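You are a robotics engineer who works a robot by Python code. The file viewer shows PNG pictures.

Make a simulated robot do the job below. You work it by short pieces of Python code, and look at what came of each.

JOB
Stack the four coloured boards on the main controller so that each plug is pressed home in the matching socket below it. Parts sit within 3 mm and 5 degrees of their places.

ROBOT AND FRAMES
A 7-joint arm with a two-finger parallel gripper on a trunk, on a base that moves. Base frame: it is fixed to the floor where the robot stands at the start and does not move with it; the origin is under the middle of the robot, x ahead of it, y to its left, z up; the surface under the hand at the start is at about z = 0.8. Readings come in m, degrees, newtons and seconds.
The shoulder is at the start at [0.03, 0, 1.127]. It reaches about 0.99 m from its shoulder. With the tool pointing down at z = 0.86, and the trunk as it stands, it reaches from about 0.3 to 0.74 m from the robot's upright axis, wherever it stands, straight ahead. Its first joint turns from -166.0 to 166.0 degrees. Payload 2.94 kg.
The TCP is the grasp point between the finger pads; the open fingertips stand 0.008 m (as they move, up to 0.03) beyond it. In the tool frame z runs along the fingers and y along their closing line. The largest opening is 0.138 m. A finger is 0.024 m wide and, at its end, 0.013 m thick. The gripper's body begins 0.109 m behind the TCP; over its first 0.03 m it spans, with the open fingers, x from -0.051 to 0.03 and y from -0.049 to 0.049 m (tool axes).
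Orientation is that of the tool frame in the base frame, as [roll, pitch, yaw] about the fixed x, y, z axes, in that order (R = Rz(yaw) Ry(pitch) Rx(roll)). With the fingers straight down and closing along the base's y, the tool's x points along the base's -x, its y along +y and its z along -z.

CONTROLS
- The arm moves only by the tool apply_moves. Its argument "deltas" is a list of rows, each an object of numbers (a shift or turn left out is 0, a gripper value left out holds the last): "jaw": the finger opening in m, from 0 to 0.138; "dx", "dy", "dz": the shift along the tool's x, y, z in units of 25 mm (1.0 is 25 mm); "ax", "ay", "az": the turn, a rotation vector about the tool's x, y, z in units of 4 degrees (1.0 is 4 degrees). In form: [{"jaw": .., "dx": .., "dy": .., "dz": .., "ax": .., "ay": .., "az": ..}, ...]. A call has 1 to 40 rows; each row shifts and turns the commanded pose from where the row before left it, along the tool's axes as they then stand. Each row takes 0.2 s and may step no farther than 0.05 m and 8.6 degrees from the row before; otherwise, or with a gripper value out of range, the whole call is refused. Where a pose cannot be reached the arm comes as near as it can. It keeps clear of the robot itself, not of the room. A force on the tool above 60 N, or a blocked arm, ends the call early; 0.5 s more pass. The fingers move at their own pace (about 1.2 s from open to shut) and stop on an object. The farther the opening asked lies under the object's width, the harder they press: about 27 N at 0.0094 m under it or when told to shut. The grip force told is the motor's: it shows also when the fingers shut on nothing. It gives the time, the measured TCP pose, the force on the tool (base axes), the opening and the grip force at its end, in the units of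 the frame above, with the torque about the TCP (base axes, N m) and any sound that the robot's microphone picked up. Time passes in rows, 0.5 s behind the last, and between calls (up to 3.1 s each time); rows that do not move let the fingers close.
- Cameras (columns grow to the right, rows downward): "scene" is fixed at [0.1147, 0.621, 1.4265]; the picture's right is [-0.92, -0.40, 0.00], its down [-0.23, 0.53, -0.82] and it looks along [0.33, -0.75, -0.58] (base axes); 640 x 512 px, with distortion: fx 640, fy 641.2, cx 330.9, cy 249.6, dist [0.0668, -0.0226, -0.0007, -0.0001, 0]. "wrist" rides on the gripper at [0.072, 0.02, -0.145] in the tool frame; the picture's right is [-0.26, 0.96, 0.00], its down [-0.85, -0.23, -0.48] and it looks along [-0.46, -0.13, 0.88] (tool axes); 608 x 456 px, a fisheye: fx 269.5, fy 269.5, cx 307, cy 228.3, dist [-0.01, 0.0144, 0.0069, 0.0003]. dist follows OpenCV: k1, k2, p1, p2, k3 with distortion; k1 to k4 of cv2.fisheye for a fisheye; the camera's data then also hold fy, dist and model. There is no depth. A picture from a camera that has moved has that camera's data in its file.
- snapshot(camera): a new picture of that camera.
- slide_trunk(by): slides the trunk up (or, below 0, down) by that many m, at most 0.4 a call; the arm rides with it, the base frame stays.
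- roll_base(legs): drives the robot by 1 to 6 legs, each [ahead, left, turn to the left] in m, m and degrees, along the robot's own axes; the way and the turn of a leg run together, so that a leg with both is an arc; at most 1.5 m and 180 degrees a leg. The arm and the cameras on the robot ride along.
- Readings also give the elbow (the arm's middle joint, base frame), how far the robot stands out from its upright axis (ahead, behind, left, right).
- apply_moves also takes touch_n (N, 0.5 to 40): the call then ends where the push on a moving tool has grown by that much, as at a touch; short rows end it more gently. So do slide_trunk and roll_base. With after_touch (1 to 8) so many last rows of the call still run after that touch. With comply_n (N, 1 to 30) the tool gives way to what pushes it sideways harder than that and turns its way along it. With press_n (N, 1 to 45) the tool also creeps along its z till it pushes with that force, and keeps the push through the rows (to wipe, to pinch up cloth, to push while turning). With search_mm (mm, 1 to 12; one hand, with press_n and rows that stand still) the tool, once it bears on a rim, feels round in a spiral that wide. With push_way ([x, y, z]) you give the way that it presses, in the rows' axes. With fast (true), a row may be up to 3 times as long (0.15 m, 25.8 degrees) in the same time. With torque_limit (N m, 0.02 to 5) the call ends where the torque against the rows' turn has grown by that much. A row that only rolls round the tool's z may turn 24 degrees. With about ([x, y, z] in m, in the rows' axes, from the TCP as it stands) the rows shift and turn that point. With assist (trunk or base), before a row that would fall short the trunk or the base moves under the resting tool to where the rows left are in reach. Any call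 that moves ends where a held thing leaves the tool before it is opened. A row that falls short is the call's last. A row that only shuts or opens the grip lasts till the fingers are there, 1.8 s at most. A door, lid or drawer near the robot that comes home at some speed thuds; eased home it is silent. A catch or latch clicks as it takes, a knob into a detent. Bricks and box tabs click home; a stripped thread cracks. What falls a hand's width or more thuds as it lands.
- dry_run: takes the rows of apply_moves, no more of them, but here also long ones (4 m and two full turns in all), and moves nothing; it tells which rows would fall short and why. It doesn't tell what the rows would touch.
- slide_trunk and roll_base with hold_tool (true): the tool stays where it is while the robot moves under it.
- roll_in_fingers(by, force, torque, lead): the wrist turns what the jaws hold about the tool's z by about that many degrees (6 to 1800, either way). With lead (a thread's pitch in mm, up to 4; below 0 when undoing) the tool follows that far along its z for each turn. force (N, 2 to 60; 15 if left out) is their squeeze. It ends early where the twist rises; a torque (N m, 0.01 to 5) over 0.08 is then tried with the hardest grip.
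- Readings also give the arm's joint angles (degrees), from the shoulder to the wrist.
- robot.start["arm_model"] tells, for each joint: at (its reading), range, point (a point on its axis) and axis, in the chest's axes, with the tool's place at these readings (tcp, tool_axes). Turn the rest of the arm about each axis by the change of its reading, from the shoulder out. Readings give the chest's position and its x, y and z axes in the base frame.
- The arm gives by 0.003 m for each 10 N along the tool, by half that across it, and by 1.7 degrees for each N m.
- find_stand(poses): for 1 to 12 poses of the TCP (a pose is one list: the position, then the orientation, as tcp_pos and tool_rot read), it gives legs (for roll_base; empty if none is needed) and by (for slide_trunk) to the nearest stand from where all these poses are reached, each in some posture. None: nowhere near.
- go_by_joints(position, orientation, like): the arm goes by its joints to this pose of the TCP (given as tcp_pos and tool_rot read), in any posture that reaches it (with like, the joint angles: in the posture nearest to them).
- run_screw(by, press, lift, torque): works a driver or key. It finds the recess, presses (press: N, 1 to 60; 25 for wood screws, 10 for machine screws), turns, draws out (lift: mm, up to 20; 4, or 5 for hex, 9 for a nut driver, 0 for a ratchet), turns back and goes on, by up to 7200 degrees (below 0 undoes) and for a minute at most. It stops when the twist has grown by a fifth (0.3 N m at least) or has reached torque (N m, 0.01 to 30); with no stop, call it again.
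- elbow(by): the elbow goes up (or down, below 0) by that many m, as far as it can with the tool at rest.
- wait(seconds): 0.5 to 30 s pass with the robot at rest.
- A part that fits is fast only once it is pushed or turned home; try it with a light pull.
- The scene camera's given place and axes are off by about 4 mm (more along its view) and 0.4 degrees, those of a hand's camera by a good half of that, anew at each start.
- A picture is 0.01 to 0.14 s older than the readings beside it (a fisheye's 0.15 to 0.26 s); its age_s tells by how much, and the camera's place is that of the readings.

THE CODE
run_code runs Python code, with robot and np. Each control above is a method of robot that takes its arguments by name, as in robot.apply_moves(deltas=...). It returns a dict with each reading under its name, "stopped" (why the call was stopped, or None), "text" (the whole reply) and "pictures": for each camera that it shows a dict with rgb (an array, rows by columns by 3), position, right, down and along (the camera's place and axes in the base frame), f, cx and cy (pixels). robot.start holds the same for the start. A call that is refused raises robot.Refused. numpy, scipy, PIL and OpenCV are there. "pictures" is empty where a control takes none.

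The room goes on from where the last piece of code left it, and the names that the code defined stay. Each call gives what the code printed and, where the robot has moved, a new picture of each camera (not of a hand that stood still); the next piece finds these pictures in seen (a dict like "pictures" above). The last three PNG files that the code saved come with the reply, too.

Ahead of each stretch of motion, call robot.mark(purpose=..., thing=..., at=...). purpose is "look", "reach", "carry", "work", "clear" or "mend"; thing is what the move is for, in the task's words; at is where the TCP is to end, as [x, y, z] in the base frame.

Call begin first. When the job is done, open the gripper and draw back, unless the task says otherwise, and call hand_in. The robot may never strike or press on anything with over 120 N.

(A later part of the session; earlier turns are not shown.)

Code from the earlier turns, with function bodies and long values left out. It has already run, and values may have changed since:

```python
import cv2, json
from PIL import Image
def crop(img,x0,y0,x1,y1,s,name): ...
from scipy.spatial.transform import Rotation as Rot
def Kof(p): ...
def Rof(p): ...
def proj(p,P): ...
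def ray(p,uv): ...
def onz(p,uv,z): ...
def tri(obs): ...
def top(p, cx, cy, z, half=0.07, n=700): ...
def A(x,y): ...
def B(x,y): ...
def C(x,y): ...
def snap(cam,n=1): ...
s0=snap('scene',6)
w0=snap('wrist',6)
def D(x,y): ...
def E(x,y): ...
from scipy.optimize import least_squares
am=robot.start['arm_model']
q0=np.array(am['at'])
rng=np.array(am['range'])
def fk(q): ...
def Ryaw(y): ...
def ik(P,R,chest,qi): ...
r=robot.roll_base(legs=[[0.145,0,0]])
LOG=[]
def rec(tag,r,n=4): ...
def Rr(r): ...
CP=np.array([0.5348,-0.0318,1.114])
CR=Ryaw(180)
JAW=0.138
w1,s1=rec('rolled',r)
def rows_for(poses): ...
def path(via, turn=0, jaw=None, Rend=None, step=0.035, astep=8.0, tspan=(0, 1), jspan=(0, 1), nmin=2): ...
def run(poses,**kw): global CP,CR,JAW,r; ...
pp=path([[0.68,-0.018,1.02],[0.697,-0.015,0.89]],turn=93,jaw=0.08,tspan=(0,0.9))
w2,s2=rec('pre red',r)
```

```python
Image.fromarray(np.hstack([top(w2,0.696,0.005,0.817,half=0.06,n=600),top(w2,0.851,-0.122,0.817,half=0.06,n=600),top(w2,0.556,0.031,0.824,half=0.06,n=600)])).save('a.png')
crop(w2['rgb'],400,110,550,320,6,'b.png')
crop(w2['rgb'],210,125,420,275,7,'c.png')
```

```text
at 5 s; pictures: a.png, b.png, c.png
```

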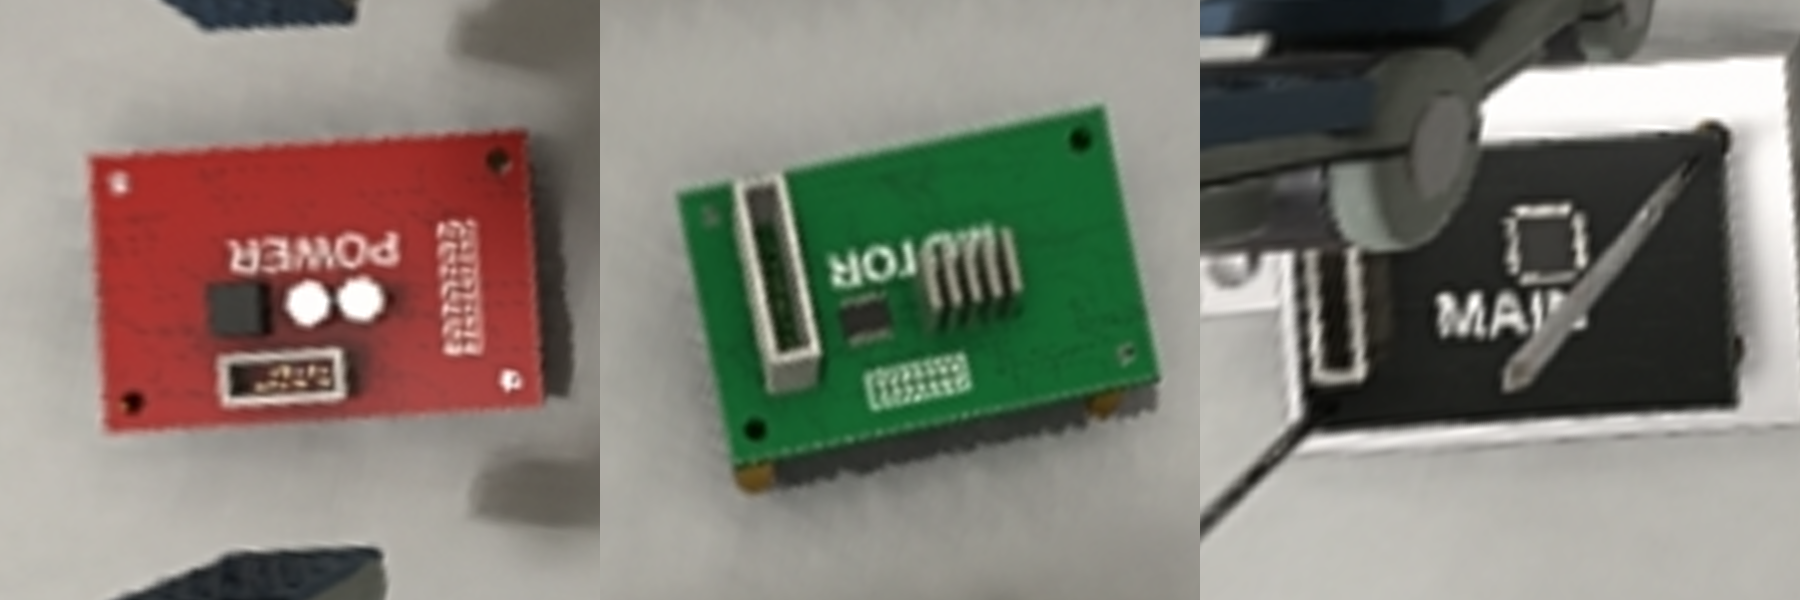

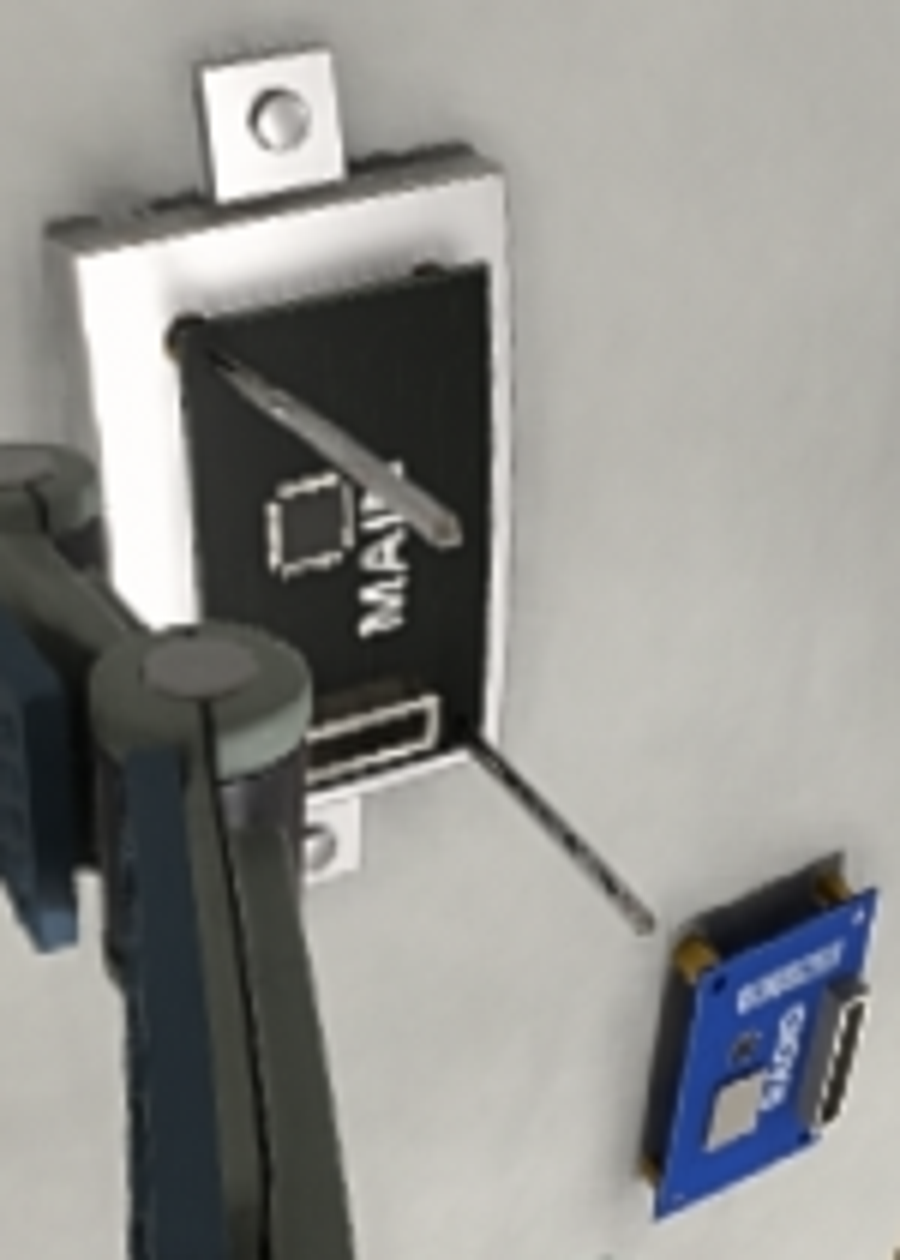

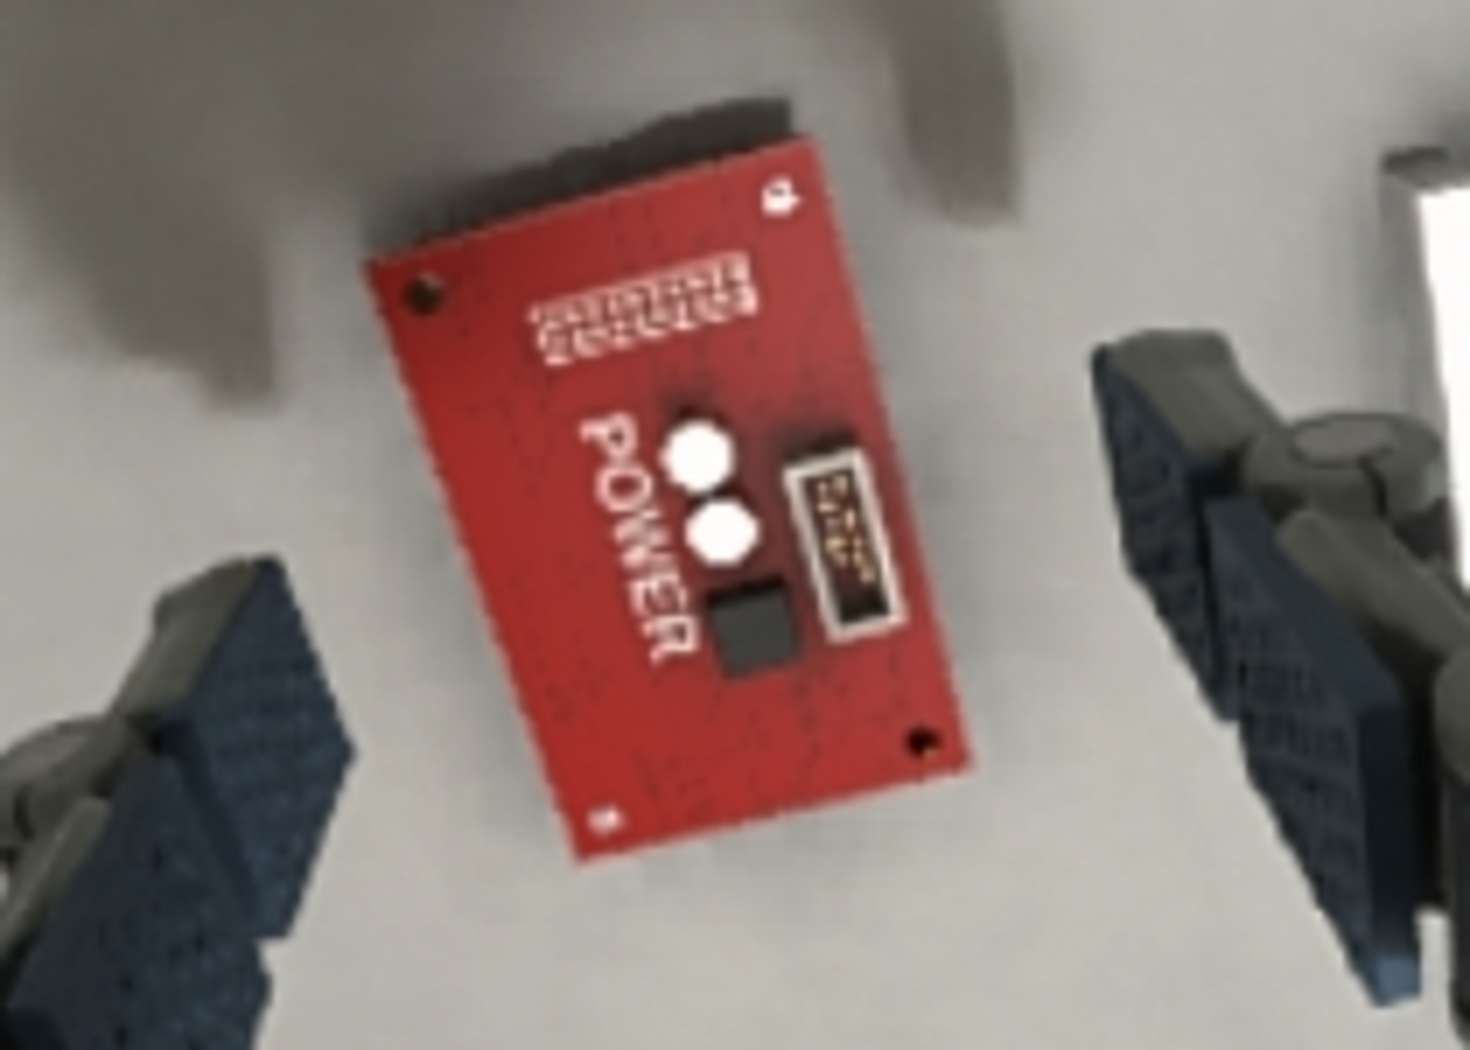

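```python
from scipy.ndimage import map_coordinates
print(robot.snapshot(camera='wrist')['text'])
for w,rr in [(w0,robot.start),(w1,LOG[0]['r']),(w2,LOG[1]['r'])]:
    print((np.array(w['position'])-rr['tcp_pos'])@Rr(rr), (Rof(w)@Rr(rr)).round(4).tolist())
def setpose(p,pos,R):
    q=dict(p);q['position']=np.array(pos);q['right'],q['down'],q['along']=R;return q
def samp(img,uv):
    return np.stack([map_coordinates(img[...,c].astype(float),[uv[...,1],uv[...,0]],order=1,mode='nearest') for c in range(3)],-1)
def RZ(a): return Rot.from_euler('z',a,degrees=True).as_matrix()
TH=0.0016
def edge_pts(pos,R,hw,hl,campos,side,t,th=TH):
    # silhouette points of a thin board; side 0..3, t in -1..1
    nrm=np.array([[1,0,0],[0,1,0],[-1,0,0],[0,-1,0.]])[side]; tg=np.array([[0,1,0],[1,0,0],[0,1,0],[1,0,0.]])[side]
    loc=(nrm+tg*t[:,None])*np.array([hw,hl,0])
    cl=(campos-pos)@R
    vis=((cl-loc)*nrm).sum(1)>0
    loc[:,2]-=th*vis
    return loc@R.T+pos,tg@R.T,nrm@R.T
def colour_ok(name,c):
    R_,G_,B_=c[...,0],c[...,1],c[...,2]
    return {'red':(R_>1.7*G_)&(R_>60),'green':(G_>1.5*R_)&(G_>1.25*B_)&(G_>35),'blue':(B_>1.6*R_)&(B_>1.45*G_)&(B_>70)&(G_>=R_),'purple':(B_>1.5*G_)&(R_>1.2*G_)&(B_>45),'main':c.max(-1)<62}[name]
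def meas_edges(p,name,pos,R,hw,hl,rad=3.0,sp=1.5,th=TH):
    S_=[];T_=[]
    for sd in range(4):
        e=proj(p,edge_pts(pos,R,hw,hl,p['position'],np.array([sd,sd]),np.array([-1.,1]))[0]); ln=np.linalg.norm(e[1]-e[0])
        m=1-min(0.3,5/ln); n=max(3,int(ln/sp)); S_+=[sd]*n;T_+=list(np.linspace(-m,m,n))
    S_=np.array(S_);T_=np.array(T_)
    P,tg,nr=edge_pts(pos,R,hw,hl,p['position'],S_,T_,th)
    uv=proj(p,P);t2=proj(p,P+tg*1e-4)-uv;n2=np.c_[t2[:,1],-t2[:,0]];n2/=np.linalg.norm(n2,axis=1,keepdims=True)
    n2*=np.sign(((proj(p,P+nr*1e-4)-uv)*n2).sum(1))[:,None]
    o=np.arange(-rad,rad+.01,0.1); pr=samp(p['rgb'],uv[:,None]+n2[:,None]*o[None,:,None])
    out=[]
    for i in range(len(uv)):
        ci=pr[i,:8].mean(0);co=pr[i,-8:].mean(0)
        if not colour_ok(name,ci) or colour_ok(name,co): continue
        if co[2]>co[0]+8 and co.max()<110: continue   # finger pad
        Y=pr[i]@np.array([.299,.587,.114]); dY=Y[-8:].mean()-Y[:8].mean()
        if abs(dY)>35: f=(Y-Y[:8].mean())/dY; wt=1
        elif name!='main':
            ch=pr[i]-pr[i].mean(1,keepdims=True); d=(co-co.mean())-(ci-ci.mean()); f=(ch-(ci-ci.mean()))@d/(d@d); wt=0.6
        else: continue
        k=np.where((f[:-1]<.5)&(f[1:]>=.5))[0]
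        if len(k)!=1: continue
        k=k[0]; oo=o[k]+0.1*(.5-f[k])/(f[k+1]-f[k])
        out.append([S_[i],T_[i],*(uv[i]+n2[i]*oo),*n2[i],wt])
    return np.array(out).reshape(-1,7)
def edge_res(p,m,pos,R,hw,hl,th=TH):
    P,_,_=edge_pts(pos,R,hw,hl,p['position'],m[:,0].astype(int),m[:,1],th)
    return ((proj(p,P)-m[:,2:4])*m[:,4:6]).sum(1)
def fit_flat(p,name,x,y,z,psi,hw=0.028,hl=0.043):
    v=np.array([x,y,psi,hw,hl])
    for rad in (5,4,3,2.5):
        m=meas_edges(p,name,np.array([v[0],v[1],z]),RZ(v[2]),v[3],v[4],rad)
        s=least_squares(lambda v:np.r_[edge_res(p,m,np.array([v[0],v[1],z]),RZ(v[2]),v[3],v[4])*m[:,6],(v[3]-hw)*100,(v[4]-hl)*100],v,loss='soft_l1',f_scale=0.2,x_scale=[1e-3,1e-3,1,1e-3,1e-3]);v=s.x
    return v,m,np.std(s.fun)
init={'main':(0.556,0.031,0.825,3),'blue':(0.4135,0.1925,0.818,8),'red':(0.6956,0.005,0.818,3.3),'green':(0.852,-0.123,0.8175,11),'purple':(0.381,-0.334,0.82,3)}
views={'s':s0,'w0':w0,'w1':w1,'w2':w2}
MS={}
for nm,c in init.items():
    for vn,p in views.items():
        if (nm,vn)==('purple','w2'): continue
        v,m,sd=fit_flat(p,nm,*c); MS[vn,nm]=m
        print(nm,vn,v.round(4),len(m),np.bincount(m[:,0].astype(int),minlength=4),round(sd,2))
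```

```text
taken
[ 0.0706  0.0193 -0.1456] [[-0.2623, 0.965, 0.0025], [-0.8492, -0.2296, -0.4755], [-0.4583, -0.1269, 0.8797]]
[ 0.07036429  0.02052284 -0.1448    ] [[-0.2613, 0.9653, -0.0004], [-0.8491, -0.23, -0.4756], [-0.4591, -0.1239, 0.8797]]
[ 0.07129299  0.01947699 -0.14623422] [[-0.2632, 0.9648, -0.0], [-0.8471, -0.2311, -0.4785], [-0.4617, -0.1259, 0.8781]]
main s [0.5546 0.0306 3.9253 0.0271 0.0424] 69 [26 12  9 22] 0.22
main w0 [0.5593 0.031  3.3967 0.0271 0.0432] 89 [25 16 31 17] 0.27
main w1 [0.5596 0.0342 3.4317 0.0272 0.0432] 109 [34 19 35 21] 0.2
main w2 [0.5599 0.0281 3.5023 0.0275 0.0432] 123 [30  5 53 35] 0.34
blue s [0.4107 0.1918 8.8015 0.0276 0.0437] 123 [41 13 41 28] 0.12
blue w0 [0.4167 0.1937 8.4096 0.0278 0.0437] 63 [28 19 13  3] 0.15
blue w1 [0.4164 0.1966 8.3817 0.0275 0.0437] 80 [30 20  9 21] 0.12
blue w2 [0.4159 0.1914 7.8556 0.0276 0.0432] 51 [15 19  8  9] 0.26
red s [0.6948 0.0051 3.9159 0.0271 0.0435] 100 [30 21 29 20] 0.17
red w0 [0.6966 0.0039 3.7804 0.0308 0.0434] 56 [26 14  2 14] 0.14
red w1 [0.6994 0.0076 3.5923 0.0279 0.0434] 95 [30 17 31 17] 0.32
red w2 [6.9960e-01 1.4000e-03 3.5917e+00 2.7400e-02 4.3500e-02] 203 [60 38 61 44] 0.14
green s [ 0.8499 -0.1211 11.7258  0.0269  0.0434] 76 [17 19 22 18] 0.21
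green w0 [ 0.8517 -0.124  11.7804  0.0301  0.0433] 40 [17 11  2 10] 0.16
green w1 [ 0.8536 -0.1197 11.874   0.028   0.0433] 46 [19 14  0 13] 0.13
green w2 [ 0.8538 -0.1256 11.7432  0.0272  0.0433] 165 [46 30 57 32] 0.06
purple s [ 0.3802 -0.3387  3.9343  0.0277  0.0434] 54 [ 3 20 17 14] 0.15
purple w0 [ 0.3841 -0.3342  3.0651  0.0275  0.0433] 66 [ 8 19 22 17] 0.26
purple w1 [ 0.3856 -0.3302  3.3307  0.0274  0.0429] 71 [13 18 23 17] 0.17
at 5 s; pictures: none, as the robot has not moved
```

```python
V={}  # wrist views
def addview(name,w,rr,cmd): V[name]=dict(w=w,r=rr,cmd=cmd)
addview('w0',w0,robot.start,(np.array([0.3918,-0.0324,1.114]),Ryaw(180)))
addview('w1',w1,LOG[0]['r'],LOG[0]['cmd']); addview('w2',w2,LOG[1]['r'],LOG[1]['cmd'])
def M0():
    t=np.mean([(np.array(v['w']['position'])-v['r']['tcp_pos'])@Rr(v['r']) for v in V.values()],0)
    R=Rot.from_matrix([Rof(v['w'])@Rr(v['r']) for v in V.values()]).mean().as_matrix(); return t,R
def tool_est(v):
    t,R=M0(); Rc=Rof(v['w']).T@R
    Rm=Rot.from_matrix([Rc,Rr(v['r'])]).mean().as_matrix()
    pc=np.array(v['w']['position'])-Rm@t
    pf=np.array(v['r']['chest axes']).T@fk(np.array(v['r']['joint angles']))[0]+v['r']['chest position']
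    return (pc+np.array(v['r']['tcp_pos'])+pf)/3,Rm
def rv(a): return Rot.from_rotvec(np.radians(a)).as_matrix()
names=list(init)
def F(x0,y0,s): return lambda x,y:(x0+(x+.5)/s-.5,y0+(y+.5)/s-.5)
PT=[('s','A',A(646,346)),('s','B',A(657,543)),('w0','A',C(334,664)),('w2','A',F(400,110,6)(460,547)),('w2','B',F(400,110,6)(655,934))]
def BA():
    vs=list(V); TE={k:tool_est(V[k]) for k in vs}; t0,R0=M0()
    def unpack(x):
        o={}
        cams={'s':setpose(s0,s0['position']+x[0:3]/1e3,rv(x[3:6])@Rof(s0))}
        mt=t0+x[6:9]/1e3; mR=rv(x[9:12])@R0
        o['hw']=0.0275+x[12]/1e3;o['hl']=0.0432+x[13]/1e3; zb=0.818+x[14]/1e3; zm=0.825+x[15]/1e3
        o['pin']={'A':np.array([0.581,-0.0056,0.891])+x[16:19]/1e3,'B':np.array([0.533,0.065,0.885])+x[19:22]/1e3}
        i=22;o['b']={}
        for nm in names:
            c=init[nm];o['b'][nm]=(np.array([c[0]+x[i]/1e3,c[1]+x[i+1]/1e3,zm if nm=='main' else zb]),c[3]+x[i+2]);i+=3
        o['tool']={};o['i']=i
        for k in vs:
            P=TE[k][0]+x[i:i+3]/1e3;R=rv(x[i+3:i+6])@TE[k][1];i+=6
            o['tool'][k]=(P,R);cams[k]=setpose(V[k]['w'],P+R@mt,mR@R.T)
        o.update(cams=cams,mt=mt,mR=mR,bias=x[-4:]);return o
    def res(x,split=False):
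        o=unpack(x);out={}
        for (vn,nm),m in MS.items():
            e=(edge_res(o['cams'][vn],m,o['b'][nm][0],RZ(o['b'][nm][1]),o['hw'],o['hl'])+o['bias'][(vn=='s')*2+(nm=='main')])*m[:,6]/0.2
            out[vn,nm]=np.sign(e)*np.sqrt(2*(np.sqrt(1+e*e)-1))*np.sqrt(12/len(m))
        for vn,k,uv in PT: out[vn,k]=(proj(o['cams'][vn],o['pin'][k])[0]-uv)/0.5
        if split: return out
        pv=x[o['i']:-4].reshape(-1,6)/np.array([.4,.4,.4,.07,.07,.07])
        return np.r_[np.concatenate(list(out.values())),x[0:3]/5,x[3:6]/.4,x[6:9]/2.5,x[9:12]/.25,pv.ravel(),x[-4:]/0.15]
    s=least_squares(res,np.zeros(22+3*len(names)+6*len(vs)+4)); o=unpack(s.x)
    sd=np.sqrt(np.diag(np.linalg.inv(s.jac.T@s.jac)))
    np.set_printoptions(suppress=True,precision=4,linewidth=150)
    print('cost',s.cost,'scene',s.x[:6].round(2),'mount',s.x[6:12].round(2),'+-',sd[6:12].round(2),o['mt'],'size',o['hw'],o['hl'],'bias',o['bias'])
    print(o['b'],o['pin'],sd[12:25].round(2)); print(dict(zip(vs,s.x[o['i']:-4].reshape(-1,6).round(2).tolist())))
    return o
O=BA()
# fingertips in the tool frame
def toolcam(w): return setpose(w,O['mt'],O['mR'])
def ony(p,uv,y):
    d=ray(p,uv); o=np.array(p['position']); return o+d*((y-o[1])/d[:,1])[:,None]
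f=F(210,125,7)
print(ony(toolcam(w2),[f(277,558),f(355,752)],-0.0401),ony(toolcam(w2),[f(1091,352),f(1124,562)],0.0401))
f=F(100,150,3)
print(ony(toolcam(w0),[f(316,231),f(357,316)],-0.069),ony(toolcam(w0),[f(948,73),f(956,176)],0.069))
```

```text
cost 86.16094509999314 scene [ 2.37 -0.98 -5.18 -0.21  0.23 -0.33] mount [-0.5  -1.79 -1.29  0.12  0.09  0.32] +- [0.71 0.72 2.25 0.06 0.09 0.14] [ 0.0703  0.018  -0.1468] size 0.02759688261165633 0.04356144140789436 bias [ 0.0738 -0.0784 -0.0468 -0.2605]
{'main': (array([0.5613, 0.0297, 0.8239]), np.float64(3.7811454964637377)), 'blue': (array([0.4168, 0.1918, 0.8174]), np.float64(8.687020072083204)), 'red': (array([0.7021, 0.0034, 0.8174]), np.float64(3.8861951843519282)), 'green': (array([ 0.8581, -0.1239,  0.8174]), np.float64(11.967920564239117)), 'purple': (array([ 0.3872, -0.34  ,  0.8174]), np.float64(3.446686980964604))} {'A': array([ 0.5852, -0.0058,  0.8914]), 'B': array([0.5366, 0.0663, 0.8862])} [0.11 0.14 2.41 2.41 0.61 0.59 2.4  0.68 0.71 2.41 0.43 0.43 0.22]
{'w0': [-0.02, 0.26, -0.18, 0.03, 0.01, 0.04], 'w1': [-0.01, -0.29, 0.28, -0.04, 0.02, 0.0], 'w2': [0.01, 0.04, -0.06, 0.03, -0.0, -0.03]}
[[ 0.0106 -0.0401  0.021 ]
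 [-0.0125 -0.0401  0.0217]] [[ 0.0133  0.0401  0.0143]
 [-0.0098  0.0401  0.0181]]
[[ 0.0102 -0.069   0.0029]
 [-0.0131 -0.069   0.0028]] [[ 0.0119  0.069   0.0008]
 [-0.012   0.069   0.0019]]
at 5 s; pictures: none, as the robot has not moved
```

```python
HW,HL=O['hw'],O['hl']
def yawof(R): return np.degrees(np.arctan2(R[1,0],R[0,0]))%360
pos,psi=O['b']['red']
g=pos+RZ(psi)@np.array([0,-0.024,0]); g[2]=0.8330
Pt,Rt=O['tool']['w2']; print(Pt,yawof(Rt),g)
tgt=CP+(g-Pt)
robot.mark(purpose='reach',thing='red board',at=g.tolist())
run(path([tgt+[0,0,0.025],tgt],turn=270+psi-yawof(Rt),jaw=0.07,step=0.014))
if not r['stopped'] and abs(r['contact_force'][2])<2:
    w3,s3=rec('at red',r)
    run([(CP,CR,0.044),(CP,CR,None),(CP,CR,None)])
w4,s4=rec('grip red',r)
crop(w4['rgb'],210,105,420,295,6,'a.png'); crop(s4['rgb'],90,200,210,320,8,'b.png')
```

```text
[ 0.6968 -0.0143  0.8892] 272.8439399358954 [ 0.7037 -0.0205  0.833 ]
clock: 6.5
tcp_pos: [0.7036, -0.0212, 0.8339]
tool_rot: [-180.0, 0.1, -86.1]
contact_force: [0.5, 0.2, -0.3]
moment: [-0.01, -0.04, -0.03]
finger_gap: 0.0706
grip_force: 0.0
joint angles: [0.7, 45.7, -2.4, 94.6, 2.9, 39.8, -98.5]
elbow: [0.4559, -0.0015, 1.3553]
joints allow a turn about the tool's z of: [310.0, -120.0]
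trunk travel left (down, up): [-0.347, 0.107]
robot x, y, heading: [0.1461, -0.0021, -0.1]
stands out: [0.619, 0.283, 0.283, 0.283]
chest position: [0.1441, 0.0001, 1.1256]
chest axes: [[1.0, 0.0014, 0.0001], [-0.0014, 1.0, 0.0], [-0.0001, 0.0, 1.0]]
stopped None cmd [ 0.704  -0.0212  0.8338] fk [ 0.7048 -0.0218  0.8334]
clock: 7.7
tcp_pos: [0.7036, -0.0212, 0.834]
tool_rot: [-180.0, 0.1, -86.1]
contact_force: [-0.2, -0.4, -0.1]
mean force: [-0.21, -0.18, 0.32]
moment: [0.01, -0.04, 0.0]
finger_gap: 0.0556
grip_force: 26.7
joint angles: [0.7, 45.7, -2.4, 94.6, 3.0, 39.8, -98.5]
elbow: [0.4559, -0.0015, 1.3553]
joints allow a turn about the tool's z of: [310.0, -120.0]
trunk travel left (down, up): [-0.347, 0.107]
robot x, y, heading: [0.1461, -0.0021, -0.1]
stands out: [0.611, 0.283, 0.283, 0.283]
chest position: [0.1442, 0.0001, 1.1256]
chest axes: [[1.0, 0.0014, 0.0], [-0.0014, 1.0, 0.0], [0.0, 0.0, 1.0]]
stopped None cmd [ 0.704  -0.0212  0.8338] fk [ 0.7049 -0.0215  0.8334]
at 8 s; pictures: scene, wrist, a.png, b.png
```

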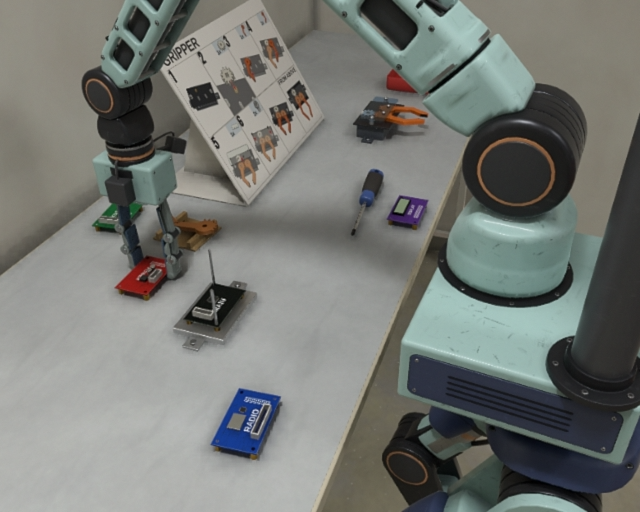

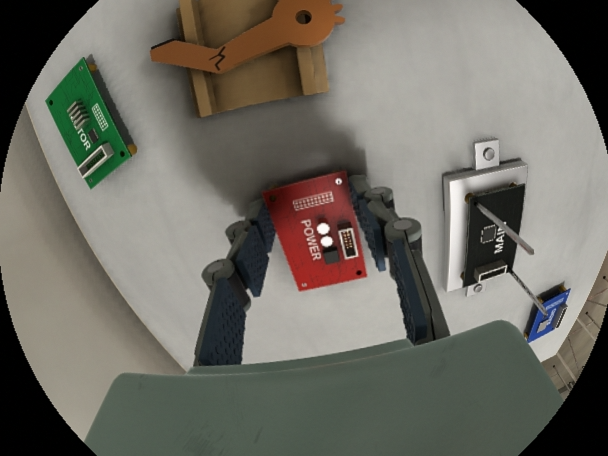

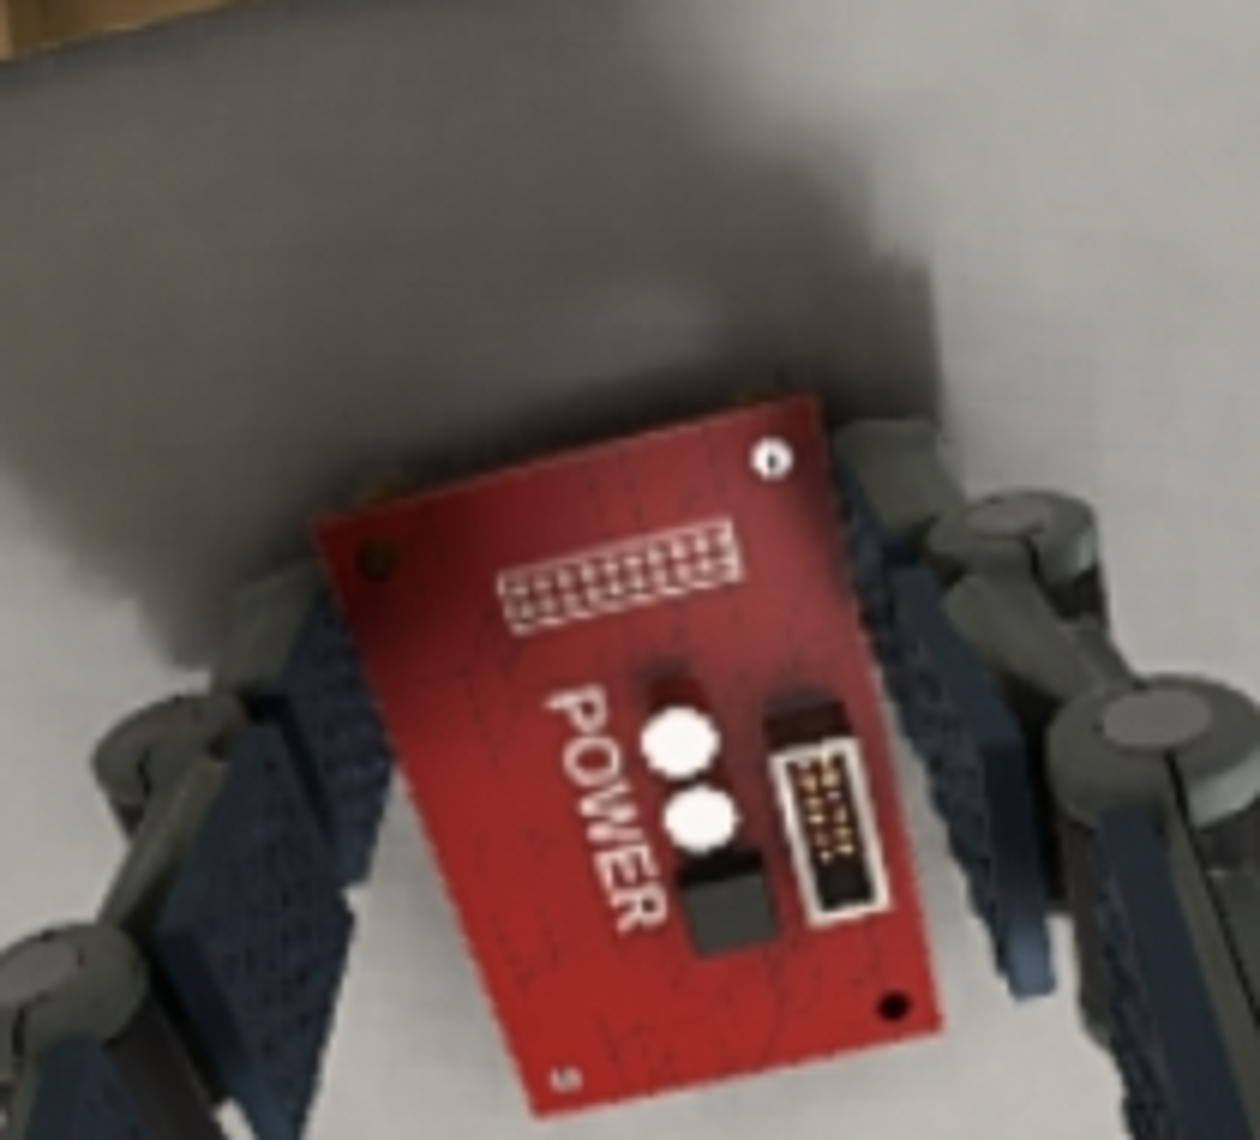

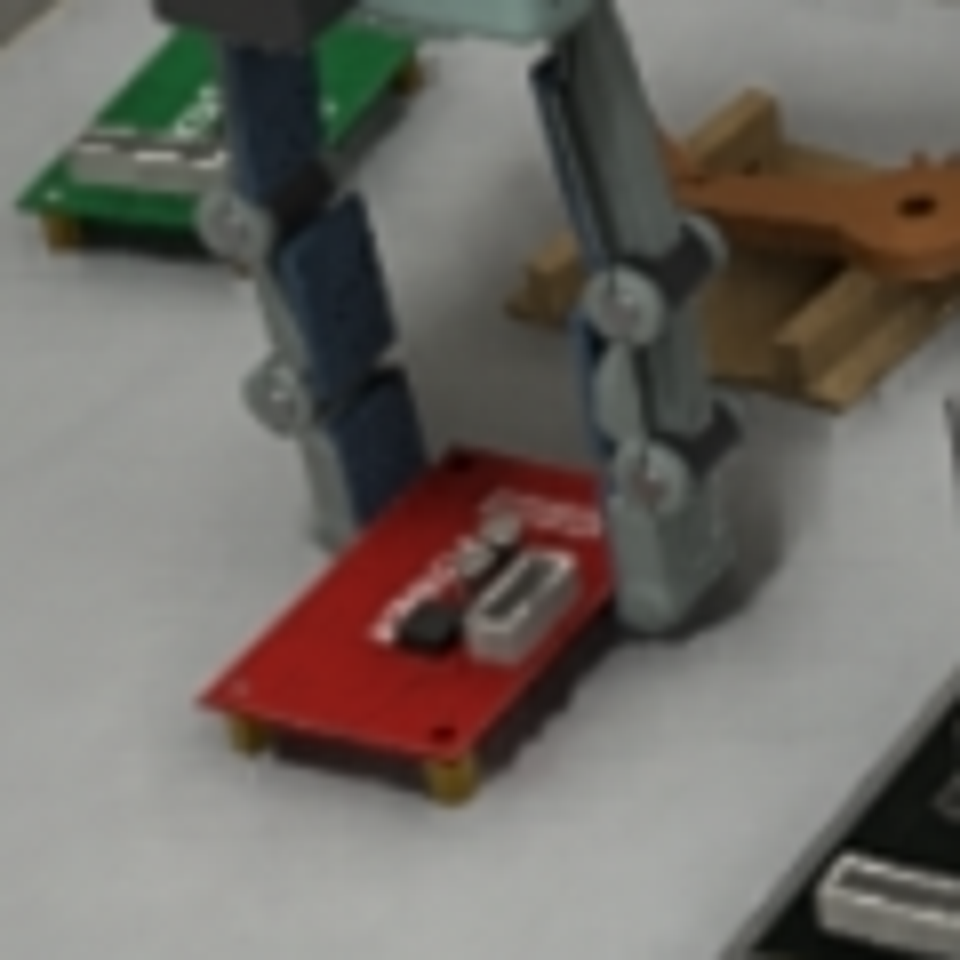

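```python
def camof(vn):
    P,R=tool_est(V[vn]); return setpose(V[vn]['w'],P+R@O['mt'],O['mR']@R.T)
def addmeas(vn,nms):
    p=camof(vn)
    for nm in nms:
        pos,psi=O['b'][nm]; v,m,sd=fit_flat(p,nm,*pos,psi,HW,HL); MS[vn,nm]=m
        print(nm,vn,v.round(4),len(m),np.bincount(m[:,0].astype(int),minlength=4),round(sd,2))
addview('w3',w3,LOG[2]['r'],LOG[2]['cmd']); addmeas('w3',['main','red','green'])
O=BA(); HW,HL=O['hw'],O['hl']
def held(w,name,v0,fixtilt=False,show=None):
    p=toolcam(w); v=np.array(v0,float)   # x,y,z,rx,ry,rz in the tool frame; board a-axis = tool -y, b-axis = tool -x
    Rb=np.array([[0,-1,0],[-1,0,0],[0,0,-1.]])
    for rad in (5,4,3,2.5):
        m=meas_edges(p,name,v[:3],rv(v[3:])@Rb,HW,HL,rad)
        s=least_squares(lambda u:np.r_[(edge_res(p,m,u[:3],rv(u[3:])@Rb,HW,HL)+O['bias'][0])*m[:,6],(u[3:5]-np.array(v0[3:5]))*(100 if fixtilt else 0.1)],v,loss='soft_l1',f_scale=0.2,x_scale=[1e-3]*3+[1]*3);v=s.x
    print('held',name,v.round(4),len(m),np.bincount(m[:,0].astype(int),minlength=4),np.std(s.fun).round(2))
    return v[:3],rv(v[3:])@Rb
for w in (w3,w4):
    for ft in (True,False): hp,hR=held(w,'red',[-0.024,0,0.016,0,0,0],ft)
def overlay(p,box,s,name,pts=(),lines=()):
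    x0,y0,x1,y1=box
    im=np.array(Image.fromarray(p['rgb'][y0:y1,x0:x1]).resize(((x1-x0)*s,(y1-y0)*s),Image.BICUBIC))
    T=lambda P:((proj(p,P)-[x0,y0]+.5)*s-.5).round().astype(np.int32)
    for P in pts: cv2.drawMarker(im,tuple(map(int,T(P)[0])),(255,255,0),cv2.MARKER_CROSS,9,1)
    for a,b in lines: cv2.polylines(im,[T(np.linspace(a,b,20))],False,(0,255,255),1)
    if name: Image.fromarray(im).save(name)
    return im
def rect(pos,R,hw=None,hl=None):
    hw=hw or HW;hl=hl or HL
    c=[pos+R@np.array([a*hw,b*hl,0]) for a,b in[(1,1),(1,-1),(-1,-1),(-1,1)]]; return [(c[i],c[(i+1)%4]) for i in range(4)]
mp,mpsi=O['b']['main']
overlay(O['cams']['w3'],(430,130,580,345),6,'a.png',pts=list(O['pin'].values())+[np.r_[q[:2],mp[2]] for q in O['pin'].values()],lines=rect(mp,RZ(mpsi)))
gp,gpsi=O['b']['green']
overlay(O['cams']['w3'],(35,45,150,195),8,'b.png',pts=[gp+RZ(gpsi)@np.array([a*0.0218,b*0.0376,z]) for a in(-1,1) for b in(-1,1) for z in (0,-0.0136)])
```

```text
main w3 [0.5614 0.0274 3.9692 0.0292 0.0447] 115 [10 27 51 27] 0.36
red w3 [0.7009 0.0038 3.7626 0.0278 0.0439] 245 [70 46 72 57] 0.17
green w3 [ 0.8577 -0.1239 12.0473  0.0276  0.0438] 199 [56 34 72 37] 0.08
cost 168.87998637505308 scene [ 2.88 -1.85 -5.1  -0.2   0.22 -0.33] mount [-0.76 -2.08 -1.33  0.09  0.12  0.27] +- [0.64 0.66 2.25 0.06 0.09 0.14] [ 0.0702  0.0176 -0.1469] size 0.027599396687277285 0.04354294278055572 bias [ 0.0377 -0.0625 -0.068  -0.2524]
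{'main': (array([0.5612, 0.0293, 0.8243]), np.float64(3.7263436126245937)), 'blue': (array([0.4169, 0.1915, 0.818 ]), np.float64(8.67056625123602)), 'red': (array([0.7018, 0.0034, 0.818 ]), np.float64(3.7339674413890793)), 'green': (array([ 0.8575, -0.124 ,  0.818 ]), np.float64(11.915942619979724)), 'purple': (array([ 0.3872, -0.3397,  0.818 ]), np.float64(3.460219990523241))} {'A': array([ 0.5851, -0.006 ,  0.8919]), 'B': array([0.5366, 0.066 , 0.8867])} [0.09 0.12 2.34 2.33 0.57 0.54 2.35 0.65 0.69 2.35 0.37 0.38 0.21]
{'w0': [0.03, 0.26, -0.19, 0.03, -0.0, 0.09], 'w1': [-0.06, -0.3, 0.29, -0.04, 0.02, 0.05], 'w2': [-0.51, -0.19, 0.11, 0.06, -0.01, 0.03], 'w3': [0.51, 0.24, -0.17, -0.05, 0.0, -0.14]}
held red [-0.0247  0.0012  0.0155  0.      0.0002  0.1748] 245 [70 46 72 57] 0.18
held red [-0.0246  0.0012  0.0152 -0.0023  0.2293  0.2036] 245 [70 46 72 57] 0.17
held red [-0.0251  0.0002  0.0157  0.      0.     -0.3576] 227 [59 46 71 51] 0.15
held red [-0.0251  0.0002  0.0157  0.0325  0.0544 -0.3499] 227 [59 46 71 51] 0.15
at 8 s; pictures: a.png, b.png
```

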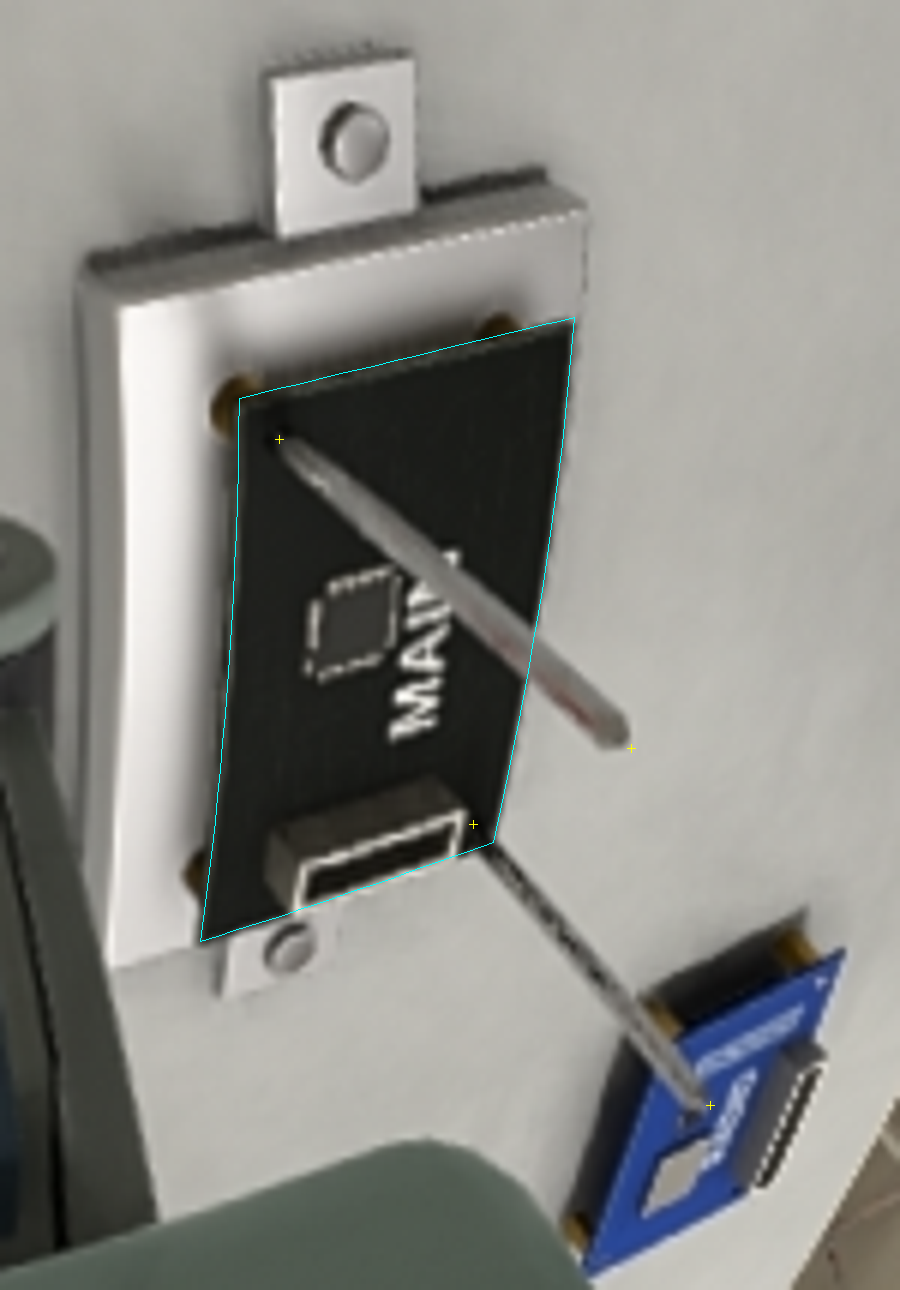

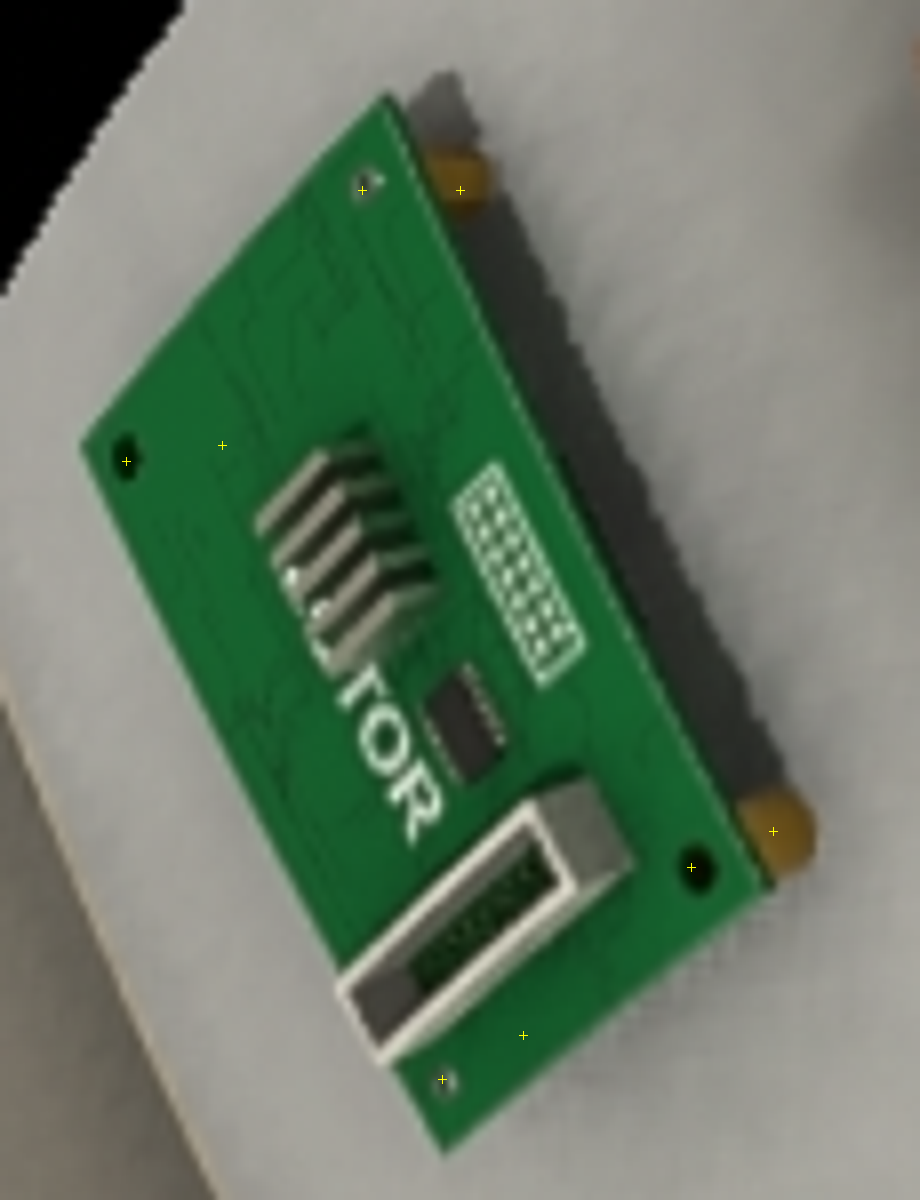

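```python
PT+= [('w3','A',F(430,130,6)(629,746)),('w3','B',F(430,130,6)(709,1110))]
MC=np.array([0.5610,0.0297]); MPSI=3.77
def place_pose(hp,hR,z,flip):
    Rb=RZ(MPSI+(180 if flip else 0)); R=Rb@hR.T
    return np.r_[MC,z]-R@hp,R
hp,hR=held(w4,'red',[-0.025,0,0.016,0,0,0],True)
P,R=place_pose(hp,hR,0.9115,True); print(P,yawof(R))
pp=path([CP+[0,0,0.09],CP+[0,0.01,0.15],P+[0.03,0,0.04],P],turn=yawof(R)-yawof(CR),tspan=(0.06,0.97),step=0.03,astep=8.5)
for p_,R_,_ in pp: print(p_.round(3),round(yawof(R_)))
print(robot.dry_run(deltas=rows_for(pp))['text'])
robot.mark(purpose='carry',thing='red board',at=(P-[0,0,0.0736]).tolist())
run(pp); w5,s5=rec('hover red',r)
crop(w5['rgb'],210,105,420,305,6,'a.png'); crop(s5['rgb'],140,200,290,360,7,'b.png')
```

```text
held red [-0.0251  0.0002  0.0157  0.      0.     -0.3576] 227 [59 46 71 51] 0.15
[0.5593 0.0547 0.9272] 93.4123840656706
[ 0.704 -0.021  0.837] 274
[ 0.704 -0.021  0.842] 274
[ 0.704 -0.021  0.851] 273
[ 0.704 -0.021  0.862] 265
[ 0.703 -0.02   0.873] 257
[ 0.703 -0.019  0.883] 248
[ 0.701 -0.018  0.894] 240
[ 0.699 -0.016  0.905] 232
[ 0.697 -0.014  0.915] 224
[ 0.693 -0.011  0.925] 216
[ 0.687 -0.007  0.934] 207
[ 0.681 -0.003  0.941] 199
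[0.674 0.002 0.948] 191
[0.665 0.007 0.952] 183
[0.656 0.012 0.956] 174
[0.647 0.018 0.957] 166
[0.638 0.023 0.958] 158
[0.628 0.028 0.958] 150
[0.618 0.033 0.957] 141
[0.609 0.038 0.955] 133
[0.599 0.042 0.952] 125
[0.59  0.046 0.949] 117
[0.58  0.05  0.944] 109
[0.571 0.053 0.939] 100
[0.565 0.054 0.934] 94
[0.561 0.055 0.93 ] 93
[0.559 0.055 0.927] 93
every row is in reach
clock: 13.5
tcp_pos: [0.5582, 0.0548, 0.9285]
tool_rot: [-179.9, 0.3, 93.5]
contact_force: [0.1, -0.6, 0.2]
moment: [0.0, 0.02, 0.03]
finger_gap: 0.0556
grip_force: 26.8
joint angles: [-48.7, 26.1, -47.4, 123.5, 28.8, 41.8, 68.8]
elbow: [0.312, 0.1175, 1.4368]
joints allow a turn about the tool's z of: [130.0, -320.0]
trunk travel left (down, up): [-0.347, 0.107]
robot x, y, heading: [0.1461, -0.0021, -0.1]
stands out: [0.466, 0.283, 0.283, 0.283]
chest position: [0.1442, 0.0001, 1.1257]
chest axes: [[1.0, 0.0014, 0.0], [-0.0014, 1.0, 0.0], [0.0, 0.0, 1.0]]
stopped None cmd [0.5593 0.0547 0.9272] fk [0.5605 0.0538 0.9264]
at 14 s; pictures: scene, wrist, a.png, b.png
```

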